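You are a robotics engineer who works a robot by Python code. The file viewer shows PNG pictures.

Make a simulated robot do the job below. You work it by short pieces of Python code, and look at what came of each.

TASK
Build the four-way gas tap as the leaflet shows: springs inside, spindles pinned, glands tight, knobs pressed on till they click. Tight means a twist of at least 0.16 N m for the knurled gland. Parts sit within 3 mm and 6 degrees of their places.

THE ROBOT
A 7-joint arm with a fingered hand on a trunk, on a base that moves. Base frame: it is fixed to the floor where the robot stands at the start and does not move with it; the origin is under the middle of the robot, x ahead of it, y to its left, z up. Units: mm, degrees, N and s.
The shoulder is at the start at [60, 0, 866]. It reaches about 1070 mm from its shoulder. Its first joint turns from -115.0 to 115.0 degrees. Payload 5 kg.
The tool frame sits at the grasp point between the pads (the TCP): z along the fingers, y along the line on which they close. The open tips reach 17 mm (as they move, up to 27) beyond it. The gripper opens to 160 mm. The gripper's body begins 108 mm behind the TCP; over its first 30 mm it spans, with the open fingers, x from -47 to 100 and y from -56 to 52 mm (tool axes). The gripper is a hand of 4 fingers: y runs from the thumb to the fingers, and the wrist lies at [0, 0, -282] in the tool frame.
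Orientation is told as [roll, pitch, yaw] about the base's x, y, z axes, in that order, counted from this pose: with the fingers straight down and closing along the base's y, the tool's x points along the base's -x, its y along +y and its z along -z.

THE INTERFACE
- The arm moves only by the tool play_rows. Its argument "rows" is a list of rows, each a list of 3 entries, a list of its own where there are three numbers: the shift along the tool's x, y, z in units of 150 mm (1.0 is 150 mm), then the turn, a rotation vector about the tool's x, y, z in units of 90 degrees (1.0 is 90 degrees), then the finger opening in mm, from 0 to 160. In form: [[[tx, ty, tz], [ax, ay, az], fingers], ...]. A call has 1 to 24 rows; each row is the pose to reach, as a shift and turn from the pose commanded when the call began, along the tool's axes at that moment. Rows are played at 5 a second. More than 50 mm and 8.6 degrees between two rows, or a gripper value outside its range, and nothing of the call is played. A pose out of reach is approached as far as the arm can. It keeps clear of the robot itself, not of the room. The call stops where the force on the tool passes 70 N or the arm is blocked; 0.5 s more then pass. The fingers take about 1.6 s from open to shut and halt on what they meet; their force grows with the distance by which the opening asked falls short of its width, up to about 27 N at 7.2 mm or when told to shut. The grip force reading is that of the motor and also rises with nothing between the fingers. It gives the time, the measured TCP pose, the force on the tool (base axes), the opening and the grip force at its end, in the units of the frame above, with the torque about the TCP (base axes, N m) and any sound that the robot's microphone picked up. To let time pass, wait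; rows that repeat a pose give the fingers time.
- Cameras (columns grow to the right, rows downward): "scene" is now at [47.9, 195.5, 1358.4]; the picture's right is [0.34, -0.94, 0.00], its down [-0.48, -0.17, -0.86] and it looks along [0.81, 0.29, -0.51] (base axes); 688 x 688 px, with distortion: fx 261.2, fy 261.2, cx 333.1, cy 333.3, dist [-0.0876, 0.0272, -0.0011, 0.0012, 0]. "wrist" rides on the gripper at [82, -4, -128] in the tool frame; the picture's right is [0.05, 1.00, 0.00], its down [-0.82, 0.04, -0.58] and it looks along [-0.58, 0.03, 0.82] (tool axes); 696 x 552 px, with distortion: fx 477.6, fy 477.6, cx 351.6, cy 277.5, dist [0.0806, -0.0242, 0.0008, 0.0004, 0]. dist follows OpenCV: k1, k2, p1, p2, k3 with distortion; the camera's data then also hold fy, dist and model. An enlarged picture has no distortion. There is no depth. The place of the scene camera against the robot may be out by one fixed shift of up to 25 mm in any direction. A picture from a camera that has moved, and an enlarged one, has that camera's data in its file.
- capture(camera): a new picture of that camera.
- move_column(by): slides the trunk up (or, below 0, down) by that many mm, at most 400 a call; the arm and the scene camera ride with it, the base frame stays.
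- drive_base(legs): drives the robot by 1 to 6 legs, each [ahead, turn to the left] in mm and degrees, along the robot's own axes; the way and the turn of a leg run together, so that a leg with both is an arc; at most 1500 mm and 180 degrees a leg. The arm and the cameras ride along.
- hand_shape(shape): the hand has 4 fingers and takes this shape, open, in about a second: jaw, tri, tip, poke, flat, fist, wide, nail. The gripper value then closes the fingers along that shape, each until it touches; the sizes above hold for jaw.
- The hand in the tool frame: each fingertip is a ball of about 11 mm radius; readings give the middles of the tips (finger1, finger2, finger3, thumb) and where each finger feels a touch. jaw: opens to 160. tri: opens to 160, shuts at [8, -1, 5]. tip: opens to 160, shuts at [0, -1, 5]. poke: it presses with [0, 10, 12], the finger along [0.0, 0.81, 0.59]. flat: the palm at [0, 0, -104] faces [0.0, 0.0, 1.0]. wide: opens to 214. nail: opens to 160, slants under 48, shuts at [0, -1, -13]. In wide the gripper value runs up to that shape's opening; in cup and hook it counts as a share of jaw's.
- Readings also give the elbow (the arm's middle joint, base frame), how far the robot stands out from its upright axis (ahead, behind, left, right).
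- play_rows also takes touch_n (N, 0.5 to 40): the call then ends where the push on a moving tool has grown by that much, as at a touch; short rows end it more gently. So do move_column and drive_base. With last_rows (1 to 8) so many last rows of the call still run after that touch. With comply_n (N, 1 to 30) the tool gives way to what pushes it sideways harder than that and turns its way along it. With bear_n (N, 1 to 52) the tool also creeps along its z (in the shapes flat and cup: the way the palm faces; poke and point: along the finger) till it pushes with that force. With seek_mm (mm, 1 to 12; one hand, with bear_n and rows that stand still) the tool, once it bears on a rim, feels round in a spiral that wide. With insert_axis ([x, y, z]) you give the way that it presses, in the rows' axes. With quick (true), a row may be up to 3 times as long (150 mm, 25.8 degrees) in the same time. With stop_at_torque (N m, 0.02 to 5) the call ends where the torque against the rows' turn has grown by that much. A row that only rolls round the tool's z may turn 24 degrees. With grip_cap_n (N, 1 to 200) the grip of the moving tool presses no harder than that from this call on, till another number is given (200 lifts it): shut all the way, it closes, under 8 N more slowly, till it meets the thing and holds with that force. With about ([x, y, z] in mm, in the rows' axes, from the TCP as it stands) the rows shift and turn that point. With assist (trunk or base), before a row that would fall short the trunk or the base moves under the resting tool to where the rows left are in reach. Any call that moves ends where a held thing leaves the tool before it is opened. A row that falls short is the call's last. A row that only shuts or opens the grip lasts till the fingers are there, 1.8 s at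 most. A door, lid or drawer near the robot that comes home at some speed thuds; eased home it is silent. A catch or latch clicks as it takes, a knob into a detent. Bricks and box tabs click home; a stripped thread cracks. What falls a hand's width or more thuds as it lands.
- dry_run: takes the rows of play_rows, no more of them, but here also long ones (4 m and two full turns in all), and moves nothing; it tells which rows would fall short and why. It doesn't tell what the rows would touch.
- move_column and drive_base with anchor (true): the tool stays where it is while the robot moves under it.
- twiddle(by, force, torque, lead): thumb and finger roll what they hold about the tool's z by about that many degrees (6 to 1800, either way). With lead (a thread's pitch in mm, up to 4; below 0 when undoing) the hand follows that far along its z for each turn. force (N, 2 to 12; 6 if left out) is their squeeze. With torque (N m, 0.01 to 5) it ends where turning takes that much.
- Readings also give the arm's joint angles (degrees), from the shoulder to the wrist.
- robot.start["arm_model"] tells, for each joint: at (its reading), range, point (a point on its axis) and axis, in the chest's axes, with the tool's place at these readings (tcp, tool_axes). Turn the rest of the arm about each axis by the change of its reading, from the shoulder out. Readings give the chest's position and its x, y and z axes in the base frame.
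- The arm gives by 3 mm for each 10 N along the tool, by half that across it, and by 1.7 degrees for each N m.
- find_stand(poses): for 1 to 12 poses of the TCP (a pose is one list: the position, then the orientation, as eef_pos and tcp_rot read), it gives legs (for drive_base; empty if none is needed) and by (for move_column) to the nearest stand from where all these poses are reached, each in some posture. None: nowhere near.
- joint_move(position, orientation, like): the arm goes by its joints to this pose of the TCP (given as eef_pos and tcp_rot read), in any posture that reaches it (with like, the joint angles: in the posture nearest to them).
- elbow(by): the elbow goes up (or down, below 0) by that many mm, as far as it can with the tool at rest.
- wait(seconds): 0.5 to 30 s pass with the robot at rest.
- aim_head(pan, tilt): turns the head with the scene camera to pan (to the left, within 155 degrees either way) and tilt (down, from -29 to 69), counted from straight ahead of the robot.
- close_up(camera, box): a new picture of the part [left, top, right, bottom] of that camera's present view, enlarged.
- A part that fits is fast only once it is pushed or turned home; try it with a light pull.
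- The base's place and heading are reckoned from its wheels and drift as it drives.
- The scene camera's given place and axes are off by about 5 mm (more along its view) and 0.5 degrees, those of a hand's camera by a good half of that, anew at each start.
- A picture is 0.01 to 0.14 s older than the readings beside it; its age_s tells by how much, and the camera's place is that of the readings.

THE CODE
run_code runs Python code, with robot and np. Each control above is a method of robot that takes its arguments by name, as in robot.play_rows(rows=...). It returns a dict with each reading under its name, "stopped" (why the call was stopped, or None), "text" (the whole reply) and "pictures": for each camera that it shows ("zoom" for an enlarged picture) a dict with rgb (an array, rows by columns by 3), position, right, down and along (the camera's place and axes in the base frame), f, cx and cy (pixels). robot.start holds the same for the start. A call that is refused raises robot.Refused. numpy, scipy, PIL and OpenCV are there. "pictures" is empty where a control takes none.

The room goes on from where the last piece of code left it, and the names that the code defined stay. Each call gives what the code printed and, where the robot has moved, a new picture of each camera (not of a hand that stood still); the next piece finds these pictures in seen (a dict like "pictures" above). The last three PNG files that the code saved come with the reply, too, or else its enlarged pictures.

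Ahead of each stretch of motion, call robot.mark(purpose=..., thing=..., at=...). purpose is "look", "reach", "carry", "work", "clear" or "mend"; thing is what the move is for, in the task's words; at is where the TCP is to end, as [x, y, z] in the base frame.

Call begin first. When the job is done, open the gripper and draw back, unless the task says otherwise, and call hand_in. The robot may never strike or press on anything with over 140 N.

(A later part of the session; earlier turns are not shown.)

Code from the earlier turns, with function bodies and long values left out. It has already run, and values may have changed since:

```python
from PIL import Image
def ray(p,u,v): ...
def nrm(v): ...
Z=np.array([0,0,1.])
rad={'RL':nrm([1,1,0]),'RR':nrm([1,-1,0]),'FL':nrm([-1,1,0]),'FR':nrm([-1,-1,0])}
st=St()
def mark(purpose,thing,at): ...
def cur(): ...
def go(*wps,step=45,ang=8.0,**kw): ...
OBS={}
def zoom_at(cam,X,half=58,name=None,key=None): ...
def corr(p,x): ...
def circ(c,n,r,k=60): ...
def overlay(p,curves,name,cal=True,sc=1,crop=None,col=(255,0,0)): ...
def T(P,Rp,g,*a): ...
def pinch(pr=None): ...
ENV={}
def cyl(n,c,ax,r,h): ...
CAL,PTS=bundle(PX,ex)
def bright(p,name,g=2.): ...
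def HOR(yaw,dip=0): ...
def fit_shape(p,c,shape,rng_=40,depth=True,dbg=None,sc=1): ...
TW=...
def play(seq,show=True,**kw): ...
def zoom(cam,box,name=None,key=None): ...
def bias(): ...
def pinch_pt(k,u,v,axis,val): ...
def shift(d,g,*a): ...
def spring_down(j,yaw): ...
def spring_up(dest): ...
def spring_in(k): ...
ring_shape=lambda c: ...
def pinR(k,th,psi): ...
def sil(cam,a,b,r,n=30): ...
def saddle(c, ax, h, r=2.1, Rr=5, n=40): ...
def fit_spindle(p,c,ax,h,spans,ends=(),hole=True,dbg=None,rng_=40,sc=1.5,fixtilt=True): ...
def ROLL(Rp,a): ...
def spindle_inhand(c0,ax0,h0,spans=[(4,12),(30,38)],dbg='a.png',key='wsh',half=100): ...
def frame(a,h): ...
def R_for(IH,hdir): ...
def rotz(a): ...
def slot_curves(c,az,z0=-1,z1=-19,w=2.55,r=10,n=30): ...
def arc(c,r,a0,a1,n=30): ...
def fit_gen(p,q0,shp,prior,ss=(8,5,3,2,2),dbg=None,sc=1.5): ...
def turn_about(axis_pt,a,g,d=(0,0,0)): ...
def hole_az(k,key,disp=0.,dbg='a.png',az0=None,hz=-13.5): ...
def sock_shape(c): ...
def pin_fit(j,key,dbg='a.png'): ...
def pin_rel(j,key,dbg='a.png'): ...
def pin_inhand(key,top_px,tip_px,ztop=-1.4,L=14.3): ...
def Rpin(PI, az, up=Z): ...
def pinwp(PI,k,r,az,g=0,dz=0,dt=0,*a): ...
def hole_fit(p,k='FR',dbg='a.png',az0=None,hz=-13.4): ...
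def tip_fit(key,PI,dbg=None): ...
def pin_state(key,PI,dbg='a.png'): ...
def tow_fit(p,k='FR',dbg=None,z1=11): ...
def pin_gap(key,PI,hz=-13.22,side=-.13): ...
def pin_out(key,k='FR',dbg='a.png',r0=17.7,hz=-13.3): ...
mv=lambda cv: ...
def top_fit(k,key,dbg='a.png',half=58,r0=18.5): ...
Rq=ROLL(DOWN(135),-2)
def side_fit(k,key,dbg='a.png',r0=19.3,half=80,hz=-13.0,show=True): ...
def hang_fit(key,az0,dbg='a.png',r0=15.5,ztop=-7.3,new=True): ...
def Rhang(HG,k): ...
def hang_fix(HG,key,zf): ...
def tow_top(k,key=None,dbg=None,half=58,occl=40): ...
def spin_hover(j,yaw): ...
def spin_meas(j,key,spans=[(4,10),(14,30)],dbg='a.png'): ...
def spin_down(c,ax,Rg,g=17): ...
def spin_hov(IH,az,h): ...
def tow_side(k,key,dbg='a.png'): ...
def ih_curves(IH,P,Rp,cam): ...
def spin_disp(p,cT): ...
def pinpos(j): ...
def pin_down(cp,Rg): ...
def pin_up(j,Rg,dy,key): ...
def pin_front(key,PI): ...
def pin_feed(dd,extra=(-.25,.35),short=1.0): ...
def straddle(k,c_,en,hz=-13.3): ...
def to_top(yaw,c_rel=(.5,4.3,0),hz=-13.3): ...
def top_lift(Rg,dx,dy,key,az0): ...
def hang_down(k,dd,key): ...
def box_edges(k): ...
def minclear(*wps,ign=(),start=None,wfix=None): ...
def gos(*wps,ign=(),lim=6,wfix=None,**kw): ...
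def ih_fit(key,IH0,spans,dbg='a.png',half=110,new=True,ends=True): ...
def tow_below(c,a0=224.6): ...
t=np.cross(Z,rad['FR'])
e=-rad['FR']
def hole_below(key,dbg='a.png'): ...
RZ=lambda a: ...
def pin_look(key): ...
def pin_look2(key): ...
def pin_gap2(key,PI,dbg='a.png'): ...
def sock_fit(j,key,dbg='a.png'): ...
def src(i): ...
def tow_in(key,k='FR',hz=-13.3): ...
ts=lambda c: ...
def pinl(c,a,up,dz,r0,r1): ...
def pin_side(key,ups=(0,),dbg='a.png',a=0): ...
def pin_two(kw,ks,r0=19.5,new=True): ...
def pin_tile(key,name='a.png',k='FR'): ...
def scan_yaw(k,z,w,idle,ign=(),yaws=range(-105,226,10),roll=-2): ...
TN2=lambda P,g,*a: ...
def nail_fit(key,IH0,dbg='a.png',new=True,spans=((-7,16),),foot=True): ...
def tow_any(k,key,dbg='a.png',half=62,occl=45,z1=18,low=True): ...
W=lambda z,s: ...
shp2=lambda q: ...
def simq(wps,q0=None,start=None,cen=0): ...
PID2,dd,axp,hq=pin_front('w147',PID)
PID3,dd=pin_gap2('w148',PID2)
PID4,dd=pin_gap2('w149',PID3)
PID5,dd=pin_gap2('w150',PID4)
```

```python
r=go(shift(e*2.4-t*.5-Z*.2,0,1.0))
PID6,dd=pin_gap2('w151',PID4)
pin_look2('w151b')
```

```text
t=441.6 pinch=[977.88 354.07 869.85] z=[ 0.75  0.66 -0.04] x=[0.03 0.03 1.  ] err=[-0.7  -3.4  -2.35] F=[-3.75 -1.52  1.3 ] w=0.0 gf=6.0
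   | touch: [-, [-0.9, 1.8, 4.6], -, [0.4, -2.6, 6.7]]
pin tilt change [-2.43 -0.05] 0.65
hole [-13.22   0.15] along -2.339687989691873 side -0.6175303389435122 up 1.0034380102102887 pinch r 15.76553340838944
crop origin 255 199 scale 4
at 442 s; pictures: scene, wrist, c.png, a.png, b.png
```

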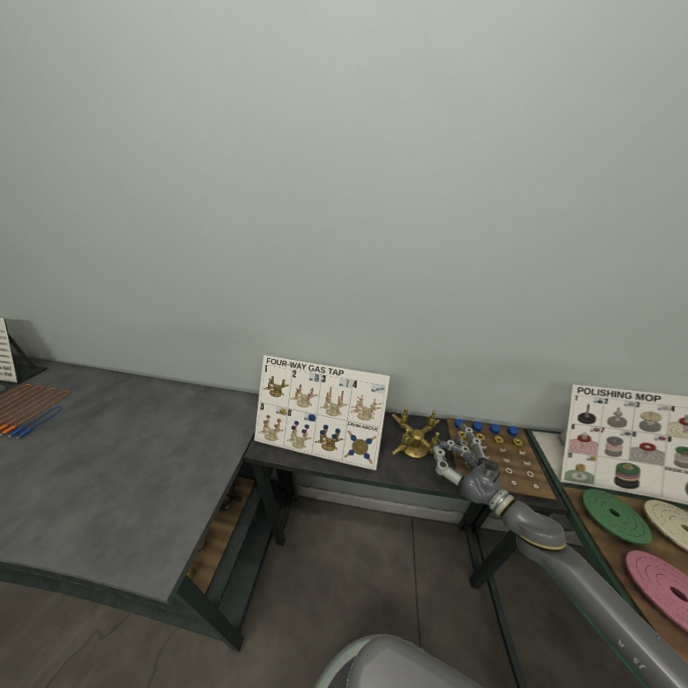

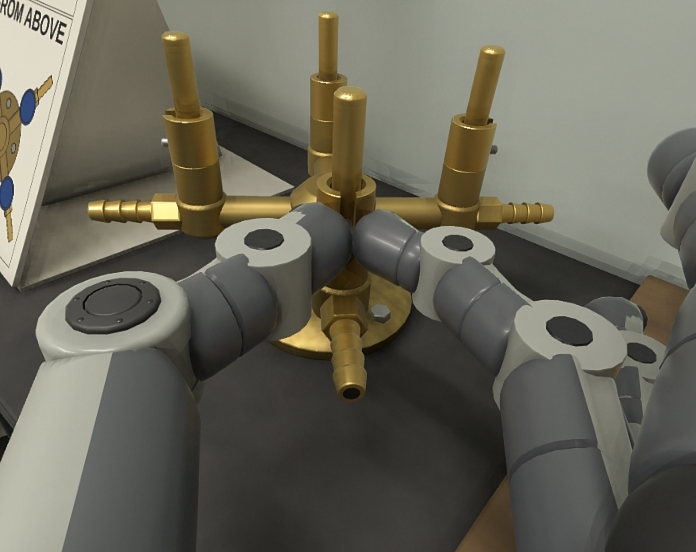

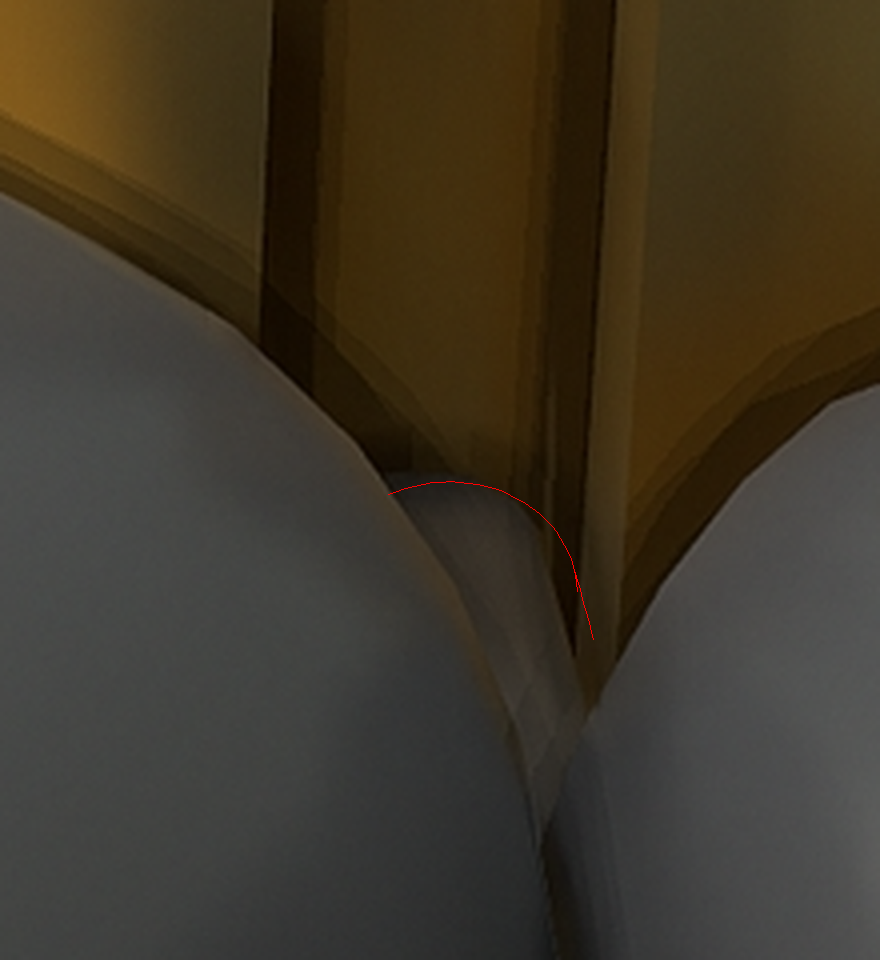

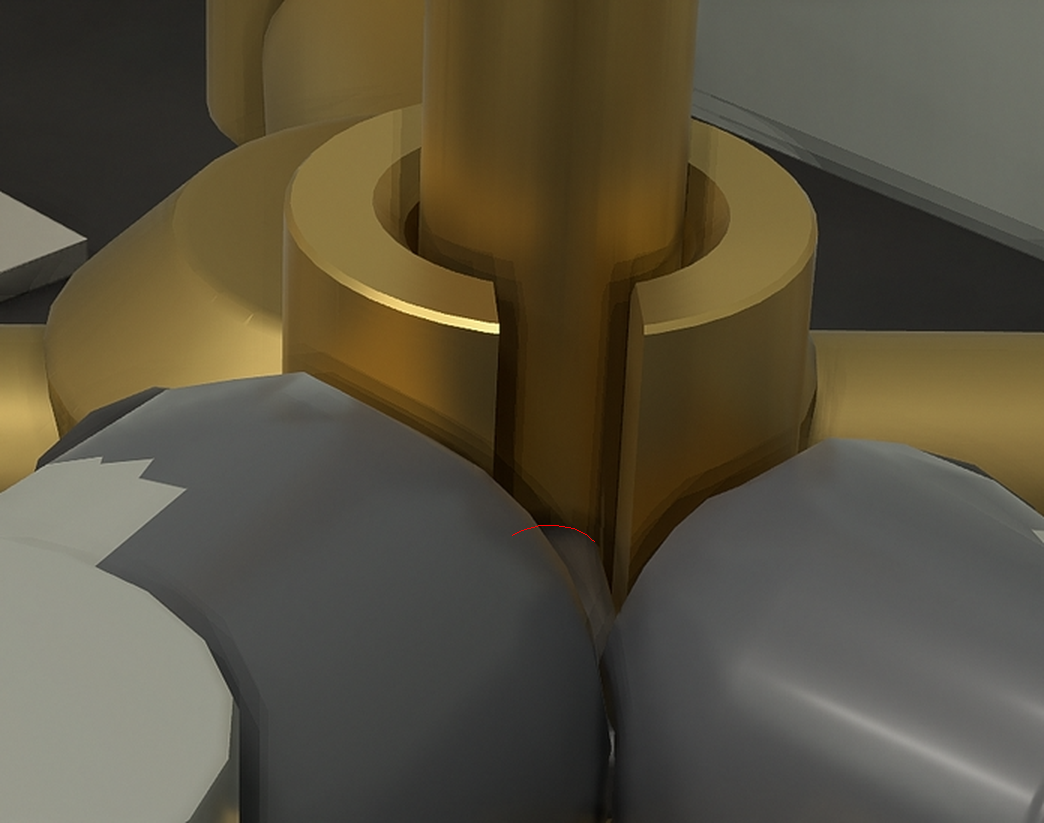

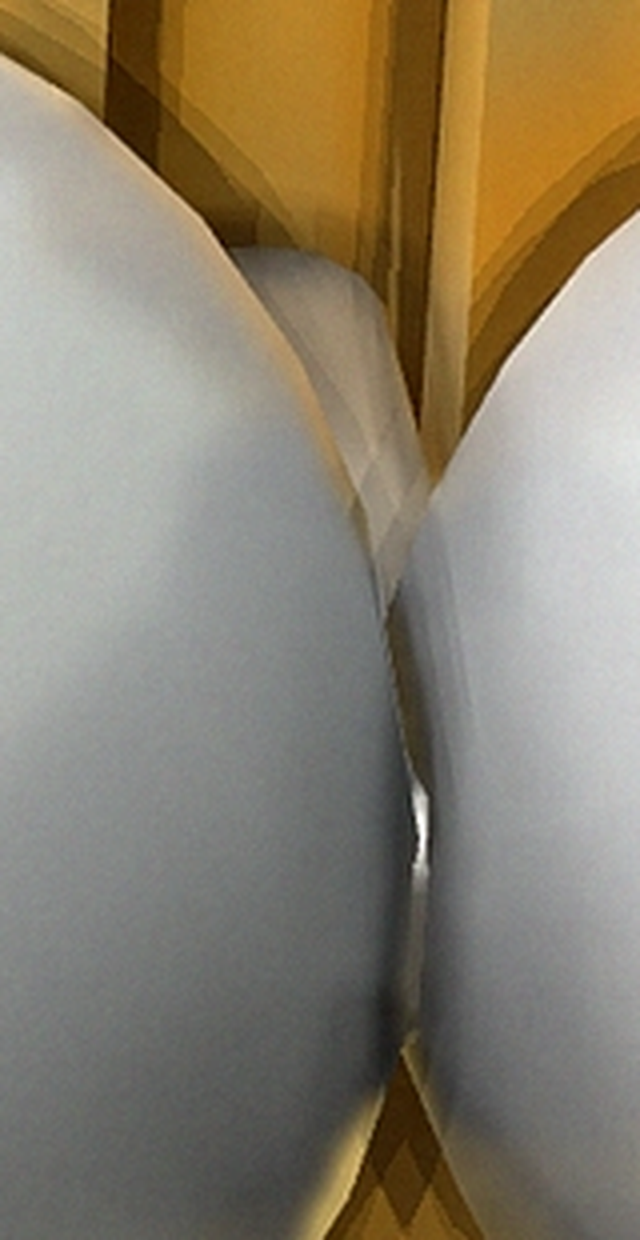

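```python
p=OBS['w151b'];cam=corr(p,CAL);c_,e_=tow_fit(p,z1=7)
for (a,b_,dz) in [(420,880,1.15),(418,790,2)]:
    u,v=255+a/4,199+b_/4
    o,d=ray(cam,u,v);s=(c_[2]-13.3+dz-o[2])/d[2];X=o+s*d;print((X-c_)@rad['FR'],(X-c_)@t)
```

```text
19.396642727547903 1.2000670085615623
18.50438938956164 1.2072556649137631
at 442 s; pictures: none, as the robot has not moved
```

```python
cyl('pinFR',TW['FR']+Z*-13.3,rad['FR'],2,19.5);st.idle=125
w0=shift(0*e,9);w1=shift(-e*14,9,7)
mark('clear','pin',w1[0])
r=go(w0,w1)
pz=zoom_at('wrist',TW['FR']-[0,0,9],58,None,'w152');bright(pz,'b.png',1.5)
wps=[T([960,342,925],HOR(60,35),25),T([976,356,945],HOR(98,70),42),T(TW['FR']+rad['FR']*5+Z*43.5,Rq,42)]
Q,em,mg,dq,tot=simq(wps);print(Q[::3].round(),em,mg,minclear(*wps))
```

```text
t=443.7 pinch=[969.31 346.11 869.13] z=[ 0.75  0.66 -0.04] x=[0.02 0.03 1.  ] err=[ 0.64 -1.49 -3.07] F=[-0.06 -0.82  0.9 ] w=8.2 gf=0.0
[[ 92. 108.  71. 122. -16.  18. -19.]
 [ 87.  92.  73. 122. -14.  21. -13.]
 [ 83.  78.  74. 120. -14.  28.  -8.]
 [ 78.  66.  74. 116. -16.  37.  -5.]
 [ 73.  59.  73. 111. -21.  47.  -6.]
 [ 66.  54.  72. 105. -27.  56.  -9.]
 [ 59.  51.  69. 100. -33.  65. -13.]
 [ 52.  48.  66.  95. -40.  74. -18.]
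 [ 46.  46.  64.  92. -47.  80. -23.]
 [ 43.  45.  64.  92. -52.  80. -29.]
 [ 41.  44.  64.  94. -56.  79. -34.]
 [ 40.  43.  64.  96. -60.  77. -39.]] 0.006039676330408056 19.700000000000003 (12.8, 'pinFR', 'fingertip')
at 444 s; pictures: scene, wrist, b.png
```

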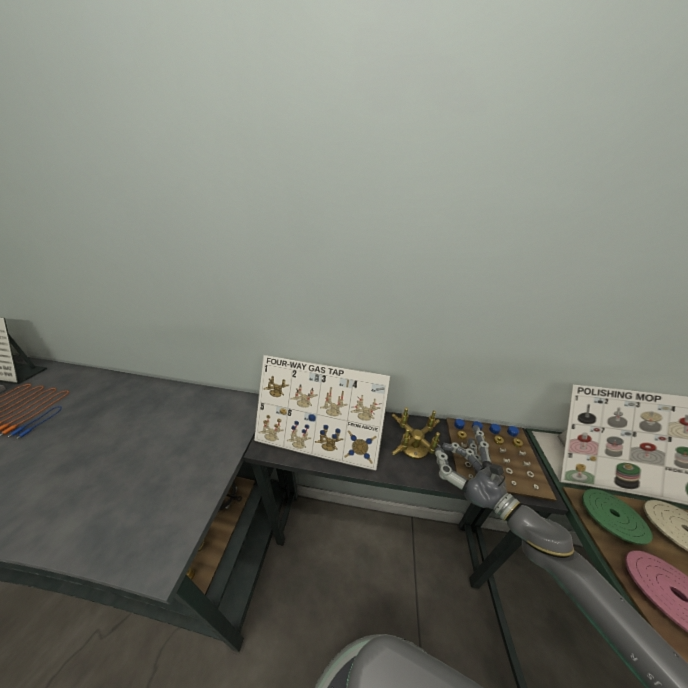

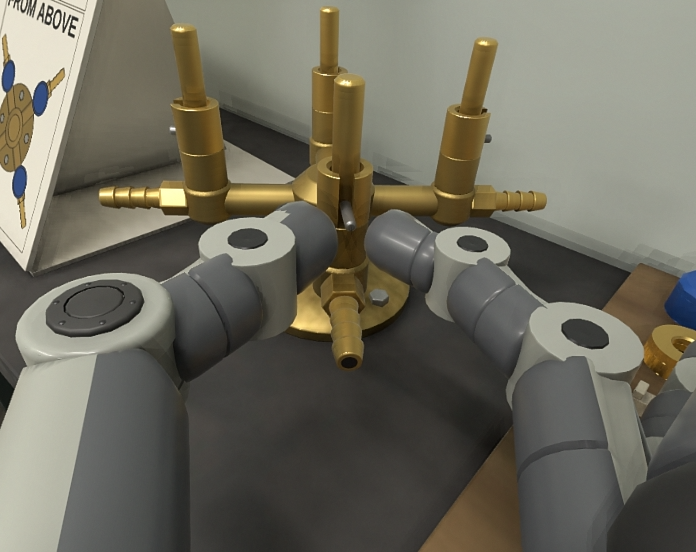

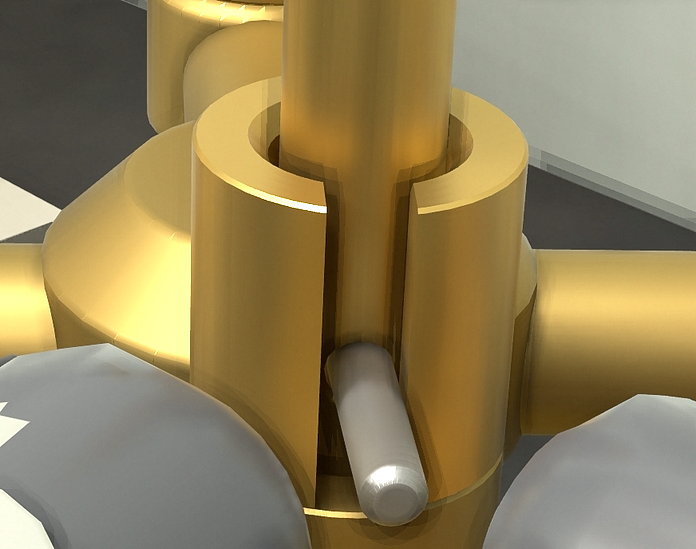

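```python
mark('reach','pin, to press it home',TW['FR']+rad['FR']*5-Z*13)
r=go(*wps)
c_,x_,en=side_fit('FR','w153',half=70,hz=-13.3)
# lateral and vertical lie of the end from the front picture
p=OBS['w152'];cam=corr(p,CAL);cF,e_=tow_fit(p,z1=16);o,d=ray(cam,395,500)
rr=x_[0] if x_ is not None else 19.7
s=((cF+rad['FR']*rr-o)@rad['FR'])/(d@rad['FR']);X=o+s*d;print('end: side',(X-cF)@t,'z',(X-cF)[2])
p=OBS['w111'];cam=corr(p,CAL);cF,e_=tow_fit(p,z1=16);o,d=ray(cam,383,501)
s=((cF+rad['FR']*20.05-o)@rad['FR'])/(d@rad['FR']);X=o+s*d;print('pin C end: side',(X-cF)@t,'z',(X-cF)[2])
```

```text
t=447.8 pinch=[984.27 362.54 926.37] z=[ 0.03  0.03 -1.  ] x=[-0.71  0.71  0.  ] err=[-0.51 -0.64 -1.73] F=[ 0.32 -0.63 -0.2 ] w=41.4 gf=0.1
tower [-0.14  0.21 -2.65] 0.38 pin r, az [19.87  3.9 ] 0.25 | end in pinch frame [ -1.06 -16.22  57.13] tower axis in pinch frame [ 0.31  3.59 57.9 ]
end: side 1.1233342461768443 z -13.006137517240973
pin C end: side -0.13553612835094866 z -11.378788708969864
at 448 s; pictures: scene, wrist, a.png
```

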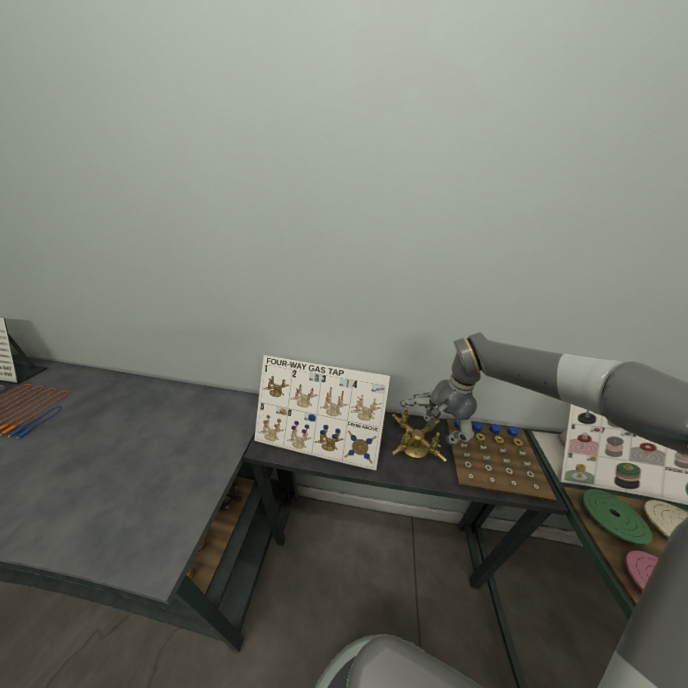

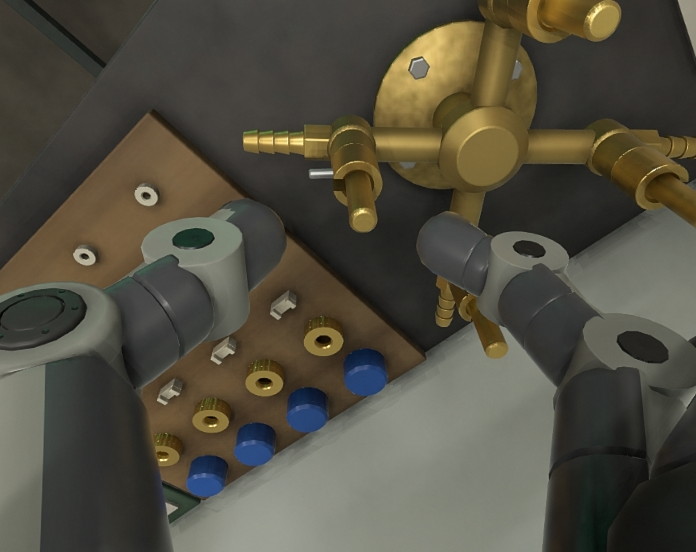

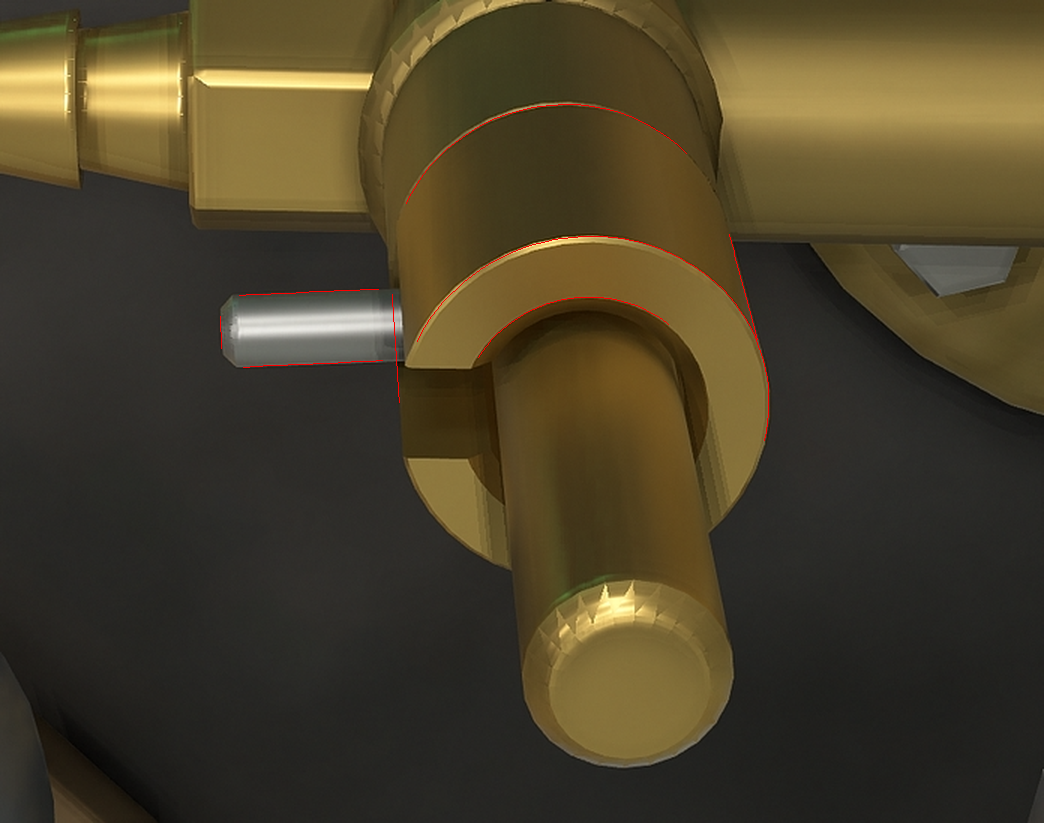

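```python
P,Rp=pinch();a=Rp.T@(c_+Z*-13.3-P);b_=Rp.T@(en-P)
d=Rp@np.array([b_[0]+.2,a[1]-4.8,b_[2]-.5])
r=go(shift(d+Z*22,42,14),shift(d,42,8),touch_n=4)
c_,x_,en=side_fit('FR','w154',half=80,hz=-13.3)
tin=pin_tile('w155','b.png')
```

```text
t=450.6 pinch=[987.53 363.9  870.36] z=[ 0.03  0.03 -1.  ] x=[-0.71  0.71  0.  ] err=[ 1.47  0.61 -1.1 ] F=[ 0.23 -0.91 -0.1 ] w=41.4 gf=0.0
tower [0.5  2.5  1.04] 0.26 pin r, az [19.38  3.41] 0.25 | end in pinch frame [  1.69 -14.62  -2.55] tower axis in pinch frame [ 2.85  4.71 -1.8 ]
hole in pinch frame [ 2.82  4.72 -1.73]
at 451 s; pictures: scene, wrist, a.png, b.png
```

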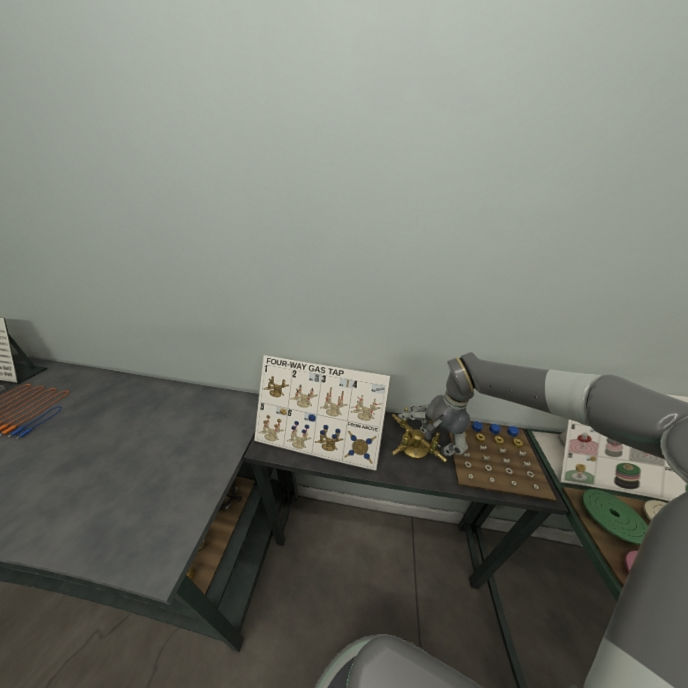

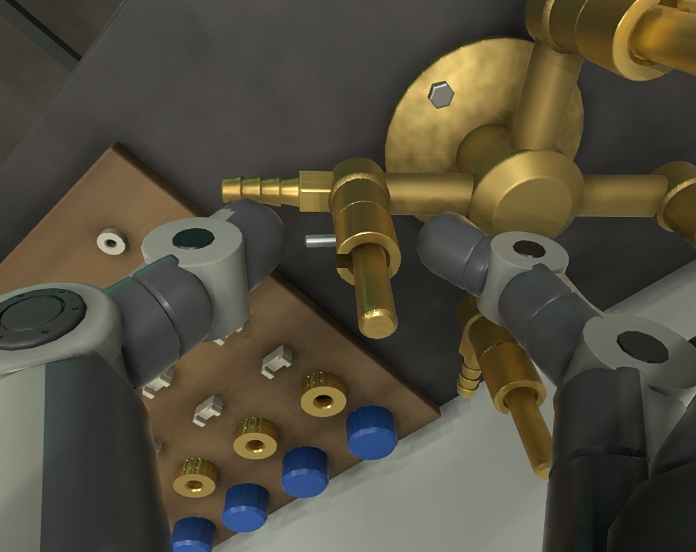

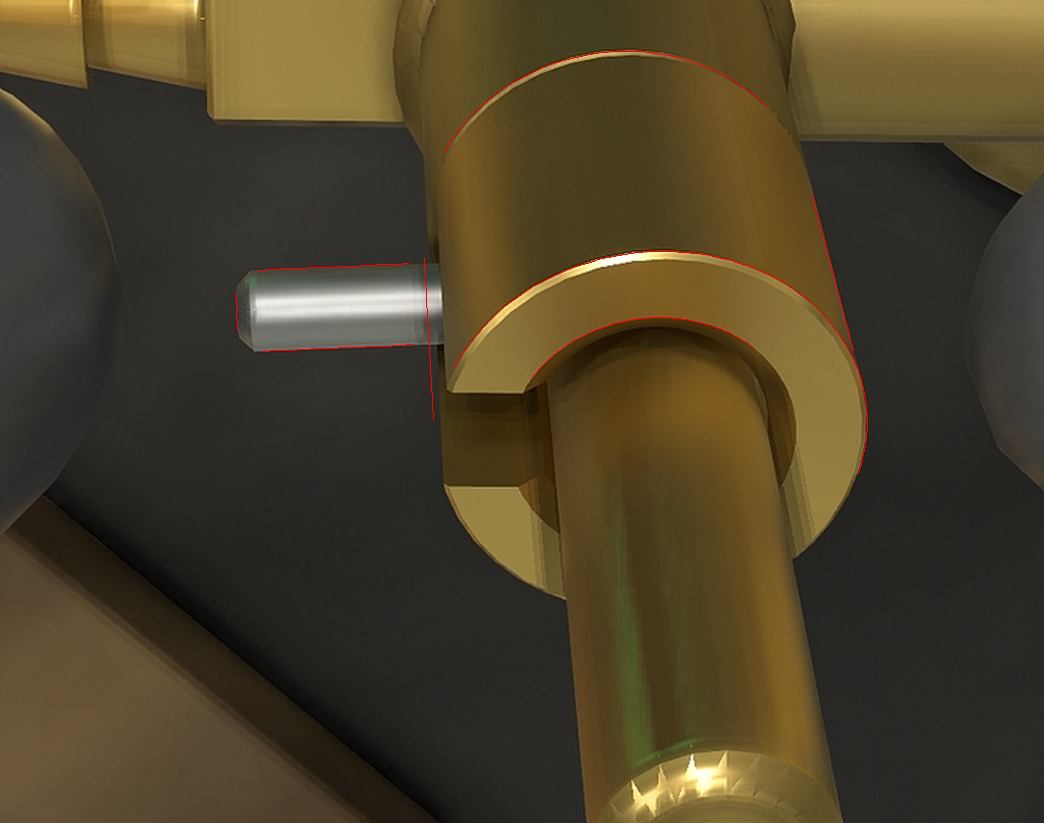

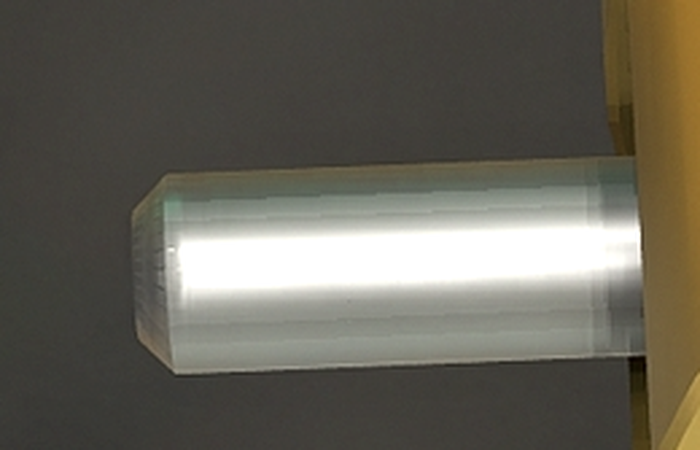

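```python
def tow_in(key,k='FR',hz=-13.3,dbg=None):
    p=OBS[key];cam=corr(p,CAL)
    vd=nrm(TW[k]-cam['position']);az=np.degrees(np.arctan2(-vd[1],-vd[0]));a0=np.degrees(np.arctan2(rad[k][1],rad[k][0]))
    ok=lambda a,m: abs((a-a0+180)%360-180)>m
    def runs(a1,a2,m):
        A=[a for a in np.arange(az+a1,az+a2+1,3) if ok(a,m)];return [r_ for r_ in np.split(np.array(A),np.where(np.diff(A)>4)[0]+1) if len(r_)>3]
    ts=lambda c:[arc(c-[0,0,.2],10,r_[0],r_[-1],len(r_)) for r_ in runs(-140,140,19)]+[arc(c,6.7,r_[0],r_[-1],len(r_)) for r_ in runs(-120,120,27)]+[arc(c-Z*20,10,az-55,az+55)]
    c,u,e,s=fit_shape(p,TW[k],ts,45,dbg=dbg,sc=1.5);P,Rp=pinch(p['tcp']);return c,Rp.T@(c+Z*hz-P),round(e,2)
for k in ('w38','w39','w40','w64','w65','w113','w115','w122','w123','w124','w125','w154','w155'):
    try: print(k,tow_in(k,dbg='a.png' if k=='w155' else None)[1:])
    except Exception as ex_: print(k,ex_)
```

```text
w38 (array([ 0.95,  5.07, -0.16]), 0.27)
w39 (array([ 1.62,  5.37, -0.71]), 0.3)
w40 (array([ 1.66,  4.86, -0.64]), 0.32)
w64 (array([0.  , 3.56, 0.62]), 0.26)
w65 (array([-0.31,  2.93,  0.56]), 0.44)
w113 (array([ 1.49,  3.87, -2.06]), 0.27)
w115 (array([ 1.02,  4.51, -1.52]), 0.49)
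w122 (array([ 2.08,  5.24, -0.71]), 0.26)
w123 (array([-1.34,  4.87,  1.78]), 0.28)
w124 (array([-0.2 ,  4.76,  0.6 ]), 0.29)
w125 (array([ 0.07,  2.97, -1.02]), 0.48)
w154 (array([ 2.2 ,  4.82, -0.65]), 0.26)
w155 (array([ 2.2 ,  4.82, -0.65]), 0.25)
at 451 s; pictures: a.png
```

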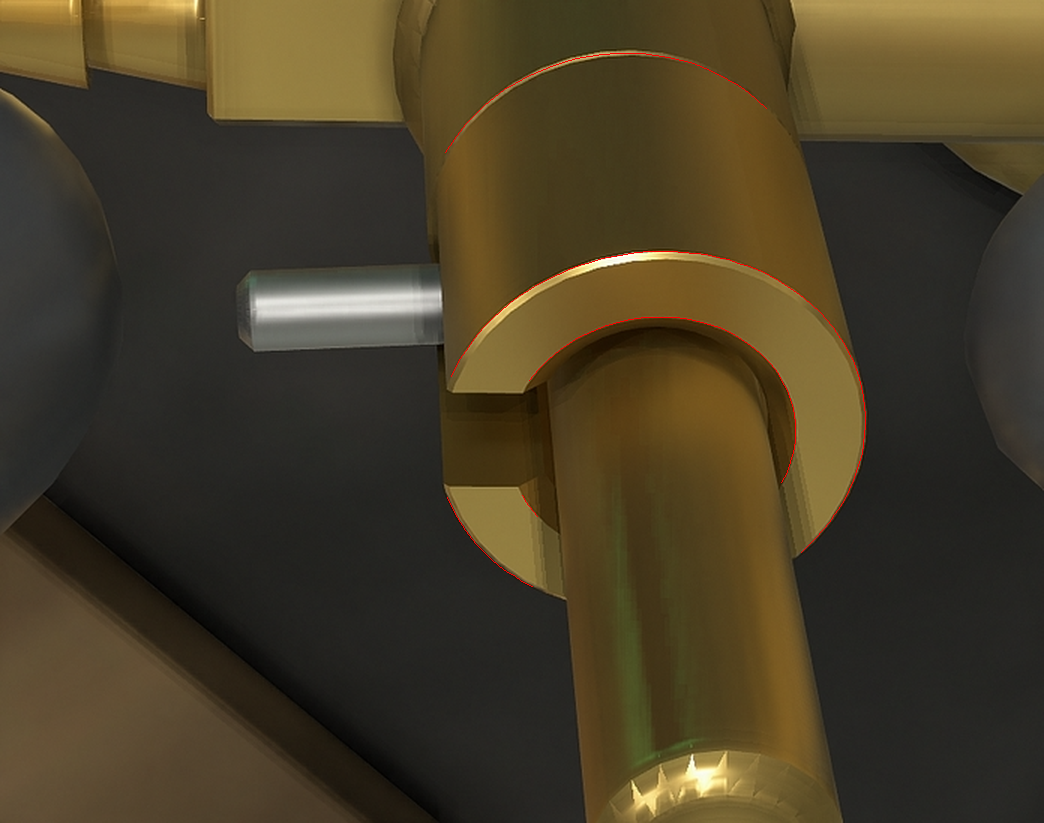

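```python
d=Rq@np.array([1.0,-.3,-0.8])
mark('work','pin into the spindle',cur()[0]+d)
r=play([shift(d,36),shift(d,16),shift(d,16)],grip_cap_n=8)
tin=pin_tile('w156','b.png')
```

```text
t=456.0 pinch=[986.75 363.68 870.99] z=[ 0.03  0.03 -1.  ] x=[-0.71  0.71 -0.  ] err=[ 1.63 -0.07 -1.27] F=[-0.16  0.47 -0.7 ] w=26.5 gf=8.3
   | mean force: [0.36, 0.06, -0.35]
   | touch: [-, [1.2, 14.6, 5.6], -, [1.8, -14.5, 3.7]]
hole in pinch frame [1.26 4.89 0.22]
at 457 s; pictures: scene, wrist, b.png
```

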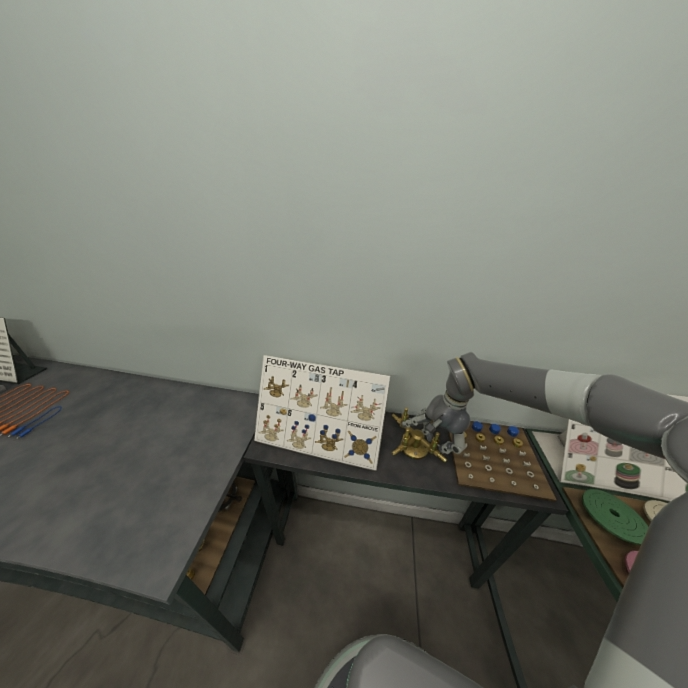

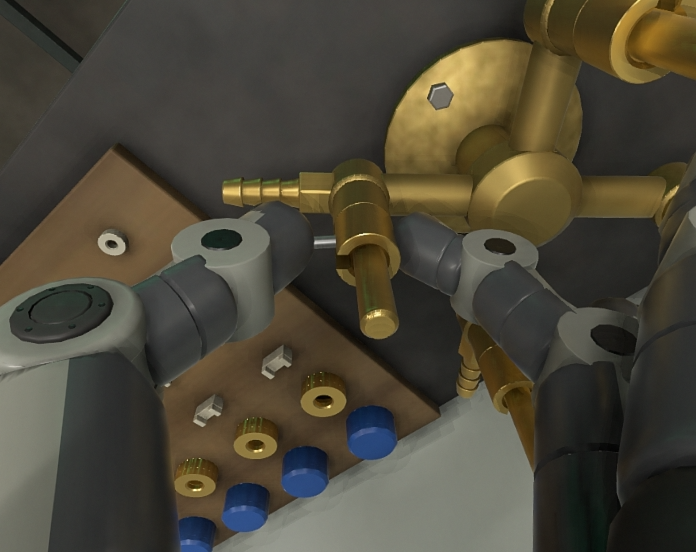

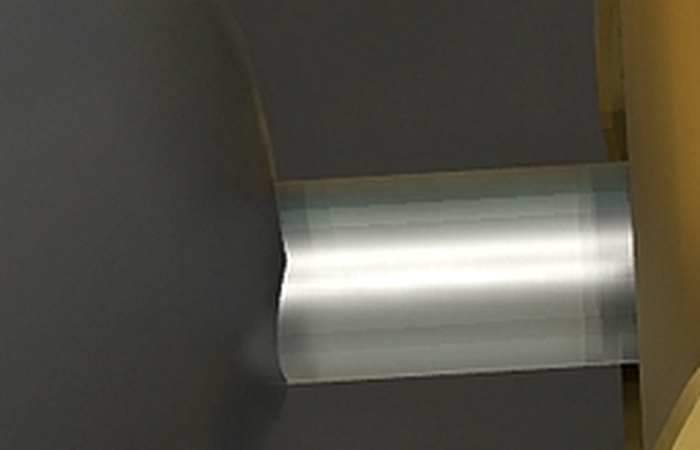

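```python
w=shift(Rq@np.array([.4,0,.3]),16)
r=play([w,w,w,w],grip_cap_n=20)
print(r.get('heard'),st.r['fingertips'])
tin=pin_tile('w157','b.png')
```

```text
t=460.3 pinch=[987.95 364.87 870.13] z=[ 0.03  0.03 -1.  ] x=[-0.71  0.71  0.  ] err=[ 3.1   0.8  -1.82] F=[ 4.75  2.67 -1.2 ] w=22.7 gf=20.2
   | mean force: [3.25, 2.77, -1.19]
   | touch: [-, [1.0, 11.6, 4.9], -, [0.4, -10.0, 4.2]]
   | heard: snap
snap [[30.0, 108.5, -0.8], [0.3, 19.9, 5.1], [-29.8, 95.3, 5.4], [0.2, -20.7, 2.5]]
hole in pinch frame [ 1.29  3.24 -0.4 ]
at 461 s; pictures: scene, wrist, b.png
```

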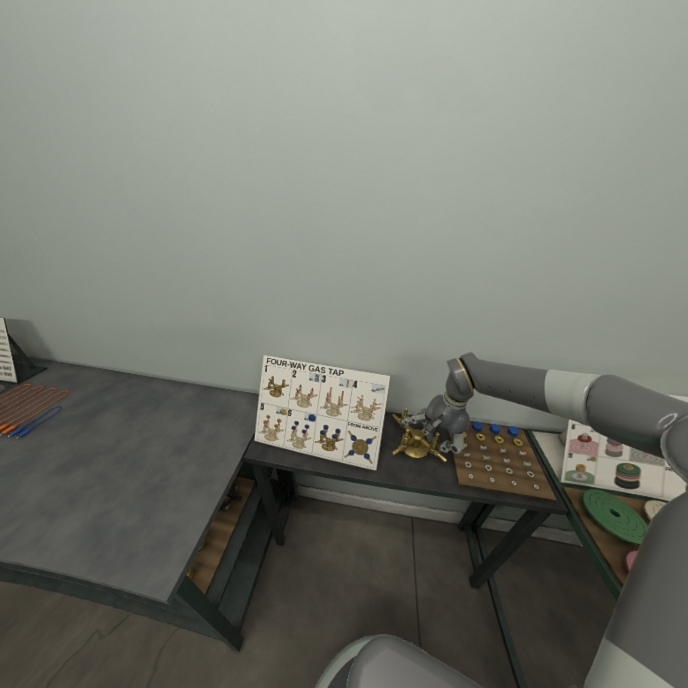

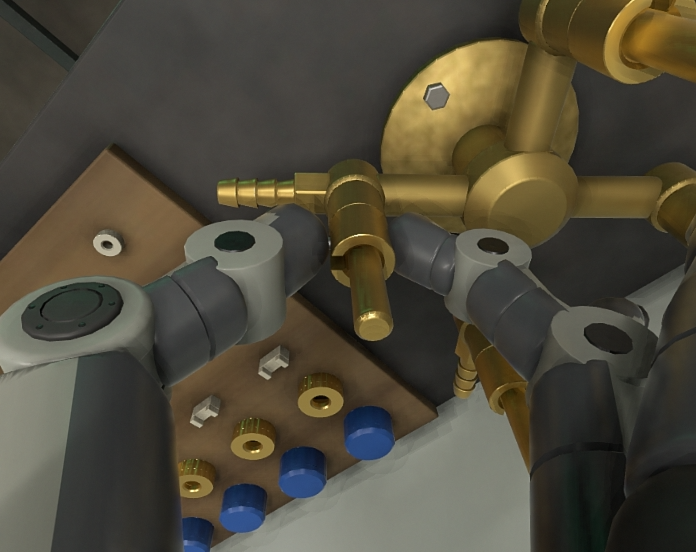

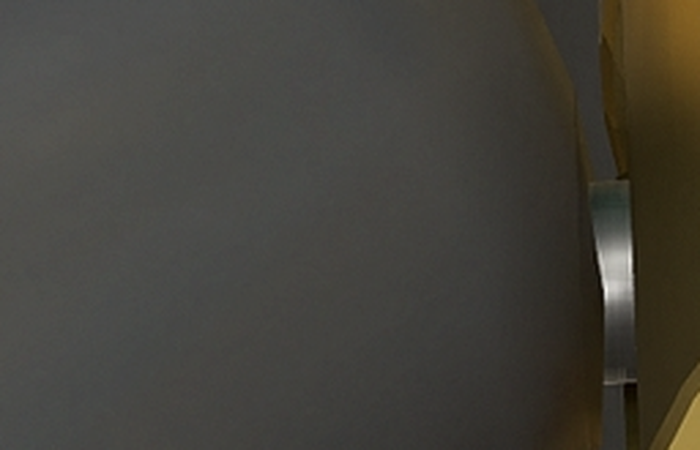

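```python
cyl('pinFR',TW['FR']+Z*-13.3,rad['FR'],2,13.5)
for k in ('gl0','gl1','gl2','gl3','knob0','knob1','knob2','knob3','wall'): print(k,ENV[k][1],ENV[k][3:])
g=ENV['gl0'][1];k0=ENV['knob0'][1]
p=zoom_at('wrist',(g+k0)/2+Z*8,58,None,'w158');Image.fromarray(np.clip(p['rgb']*1.5,0,255).astype(np.uint8)).resize((1392,1098),Image.LANCZOS).save('a.png')
print([k for k in OBS if k.startswith('s')][:40])
```

```text
gl0 [1094.96  245.27  790.  ] (14.5, 12.5)
gl1 [1093.34  183.29  790.  ] (14.5, 12.5)
gl2 [1091.72  121.31  790.  ] (14.5, 12.5)
gl3 [1090.09   59.33  790.  ] (14.5, 12.5)
knob0 [1142.95  244.01  790.  ] (16.5, 19)
knob1 [1141.32  182.03  790.  ] (16.5, 19)
knob2 [1139.7   120.05  790.  ] (16.5, 19)
knob3 [1138.08   58.08  790.  ] (16.5, 19)
wall [1278.  400. 1000.] (array([ 100., 2000., 1500.]),)
['s2', 's2body', 's2parts', 's2leaf', 's2hand', 's7', 's10', 's11', 's11f', 'sn1', 's12', 's13', 's14', 'sgr', 's23', 's29', 's34', 's35', 's37', 's42', 's71', 's72', 's78', 's88', 's117', 's118', 's134', 's139', 's141']
at 463 s; pictures: a.png
```

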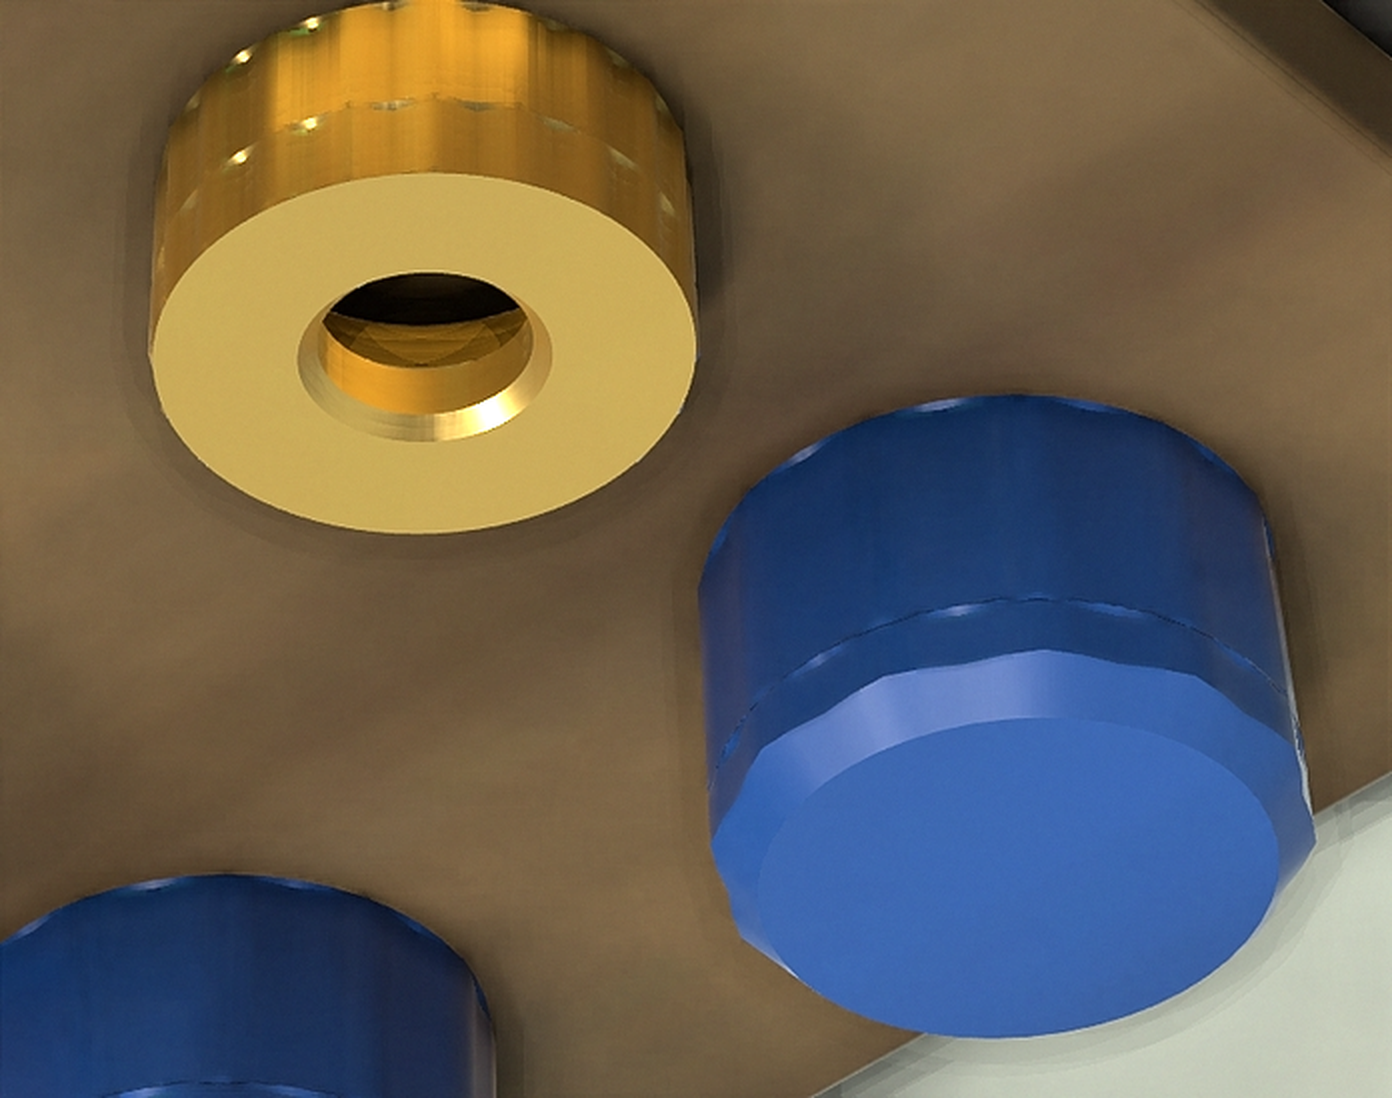

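```python
p=OBS['w158'];cam=corr(p,CAL)
vd=nrm(g-cam['position']);az=np.degrees(np.arctan2(-vd[1],-vd[0]))
zb=789.3
def gs(q):
    c=np.r_[q[:2],zb+q[2]];return [circ(c,Z,q[3],80),circ(c,Z,q[4],50),arc(np.r_[q[:2],zb+.3],q[3]+.15,az-75,az-25),arc(np.r_[q[:2],zb+.3],q[3]+.15,az+25,az+75),arc(c-Z*1.1,q[5],az+110,az+250)]
o,d=ray(cam,424/2,355/2);c=o+d*(zb+12.5-o[2])/d[2]
qg,e_=fit_gen(p,[c[0],c[1],12.5,14.3,6.7,5.6],gs,[.02]*6,ss=(10,6,3,2,2));print('gland',qg,e_)
def ks(q):
    c=np.r_[q[:2],zb+q[2]];return [circ(c,Z,q[3],80),arc(np.r_[q[:2],zb+.3],q[4],az-75,az+75,50),arc(c-Z*q[5],q[4],az-75,az+75,50),arc(c-Z*q[6],q[4],az-60,az+60,50)]
o,d=ray(cam,1019/2,877/2);c=o+d*(zb+20-o[2])/d[2]
qk,e_=fit_gen(p,[c[0],c[1],20,13.7,16,2,6],ks,[.02]*7,ss=(12,8,5,3,2));print('knob',qk,e_)
overlay(p,gs(qg)+ks(qk),'a.png',sc=2)
```

```text
gland [1095.28  247.04   12.11   14.26    6.7     5.76] 0.24975247664731648
knob [1143.2   245.89   20.34   14.49   16.78    2.36    5.95] 0.2645589954468388
at 463 s; pictures: a.png
```

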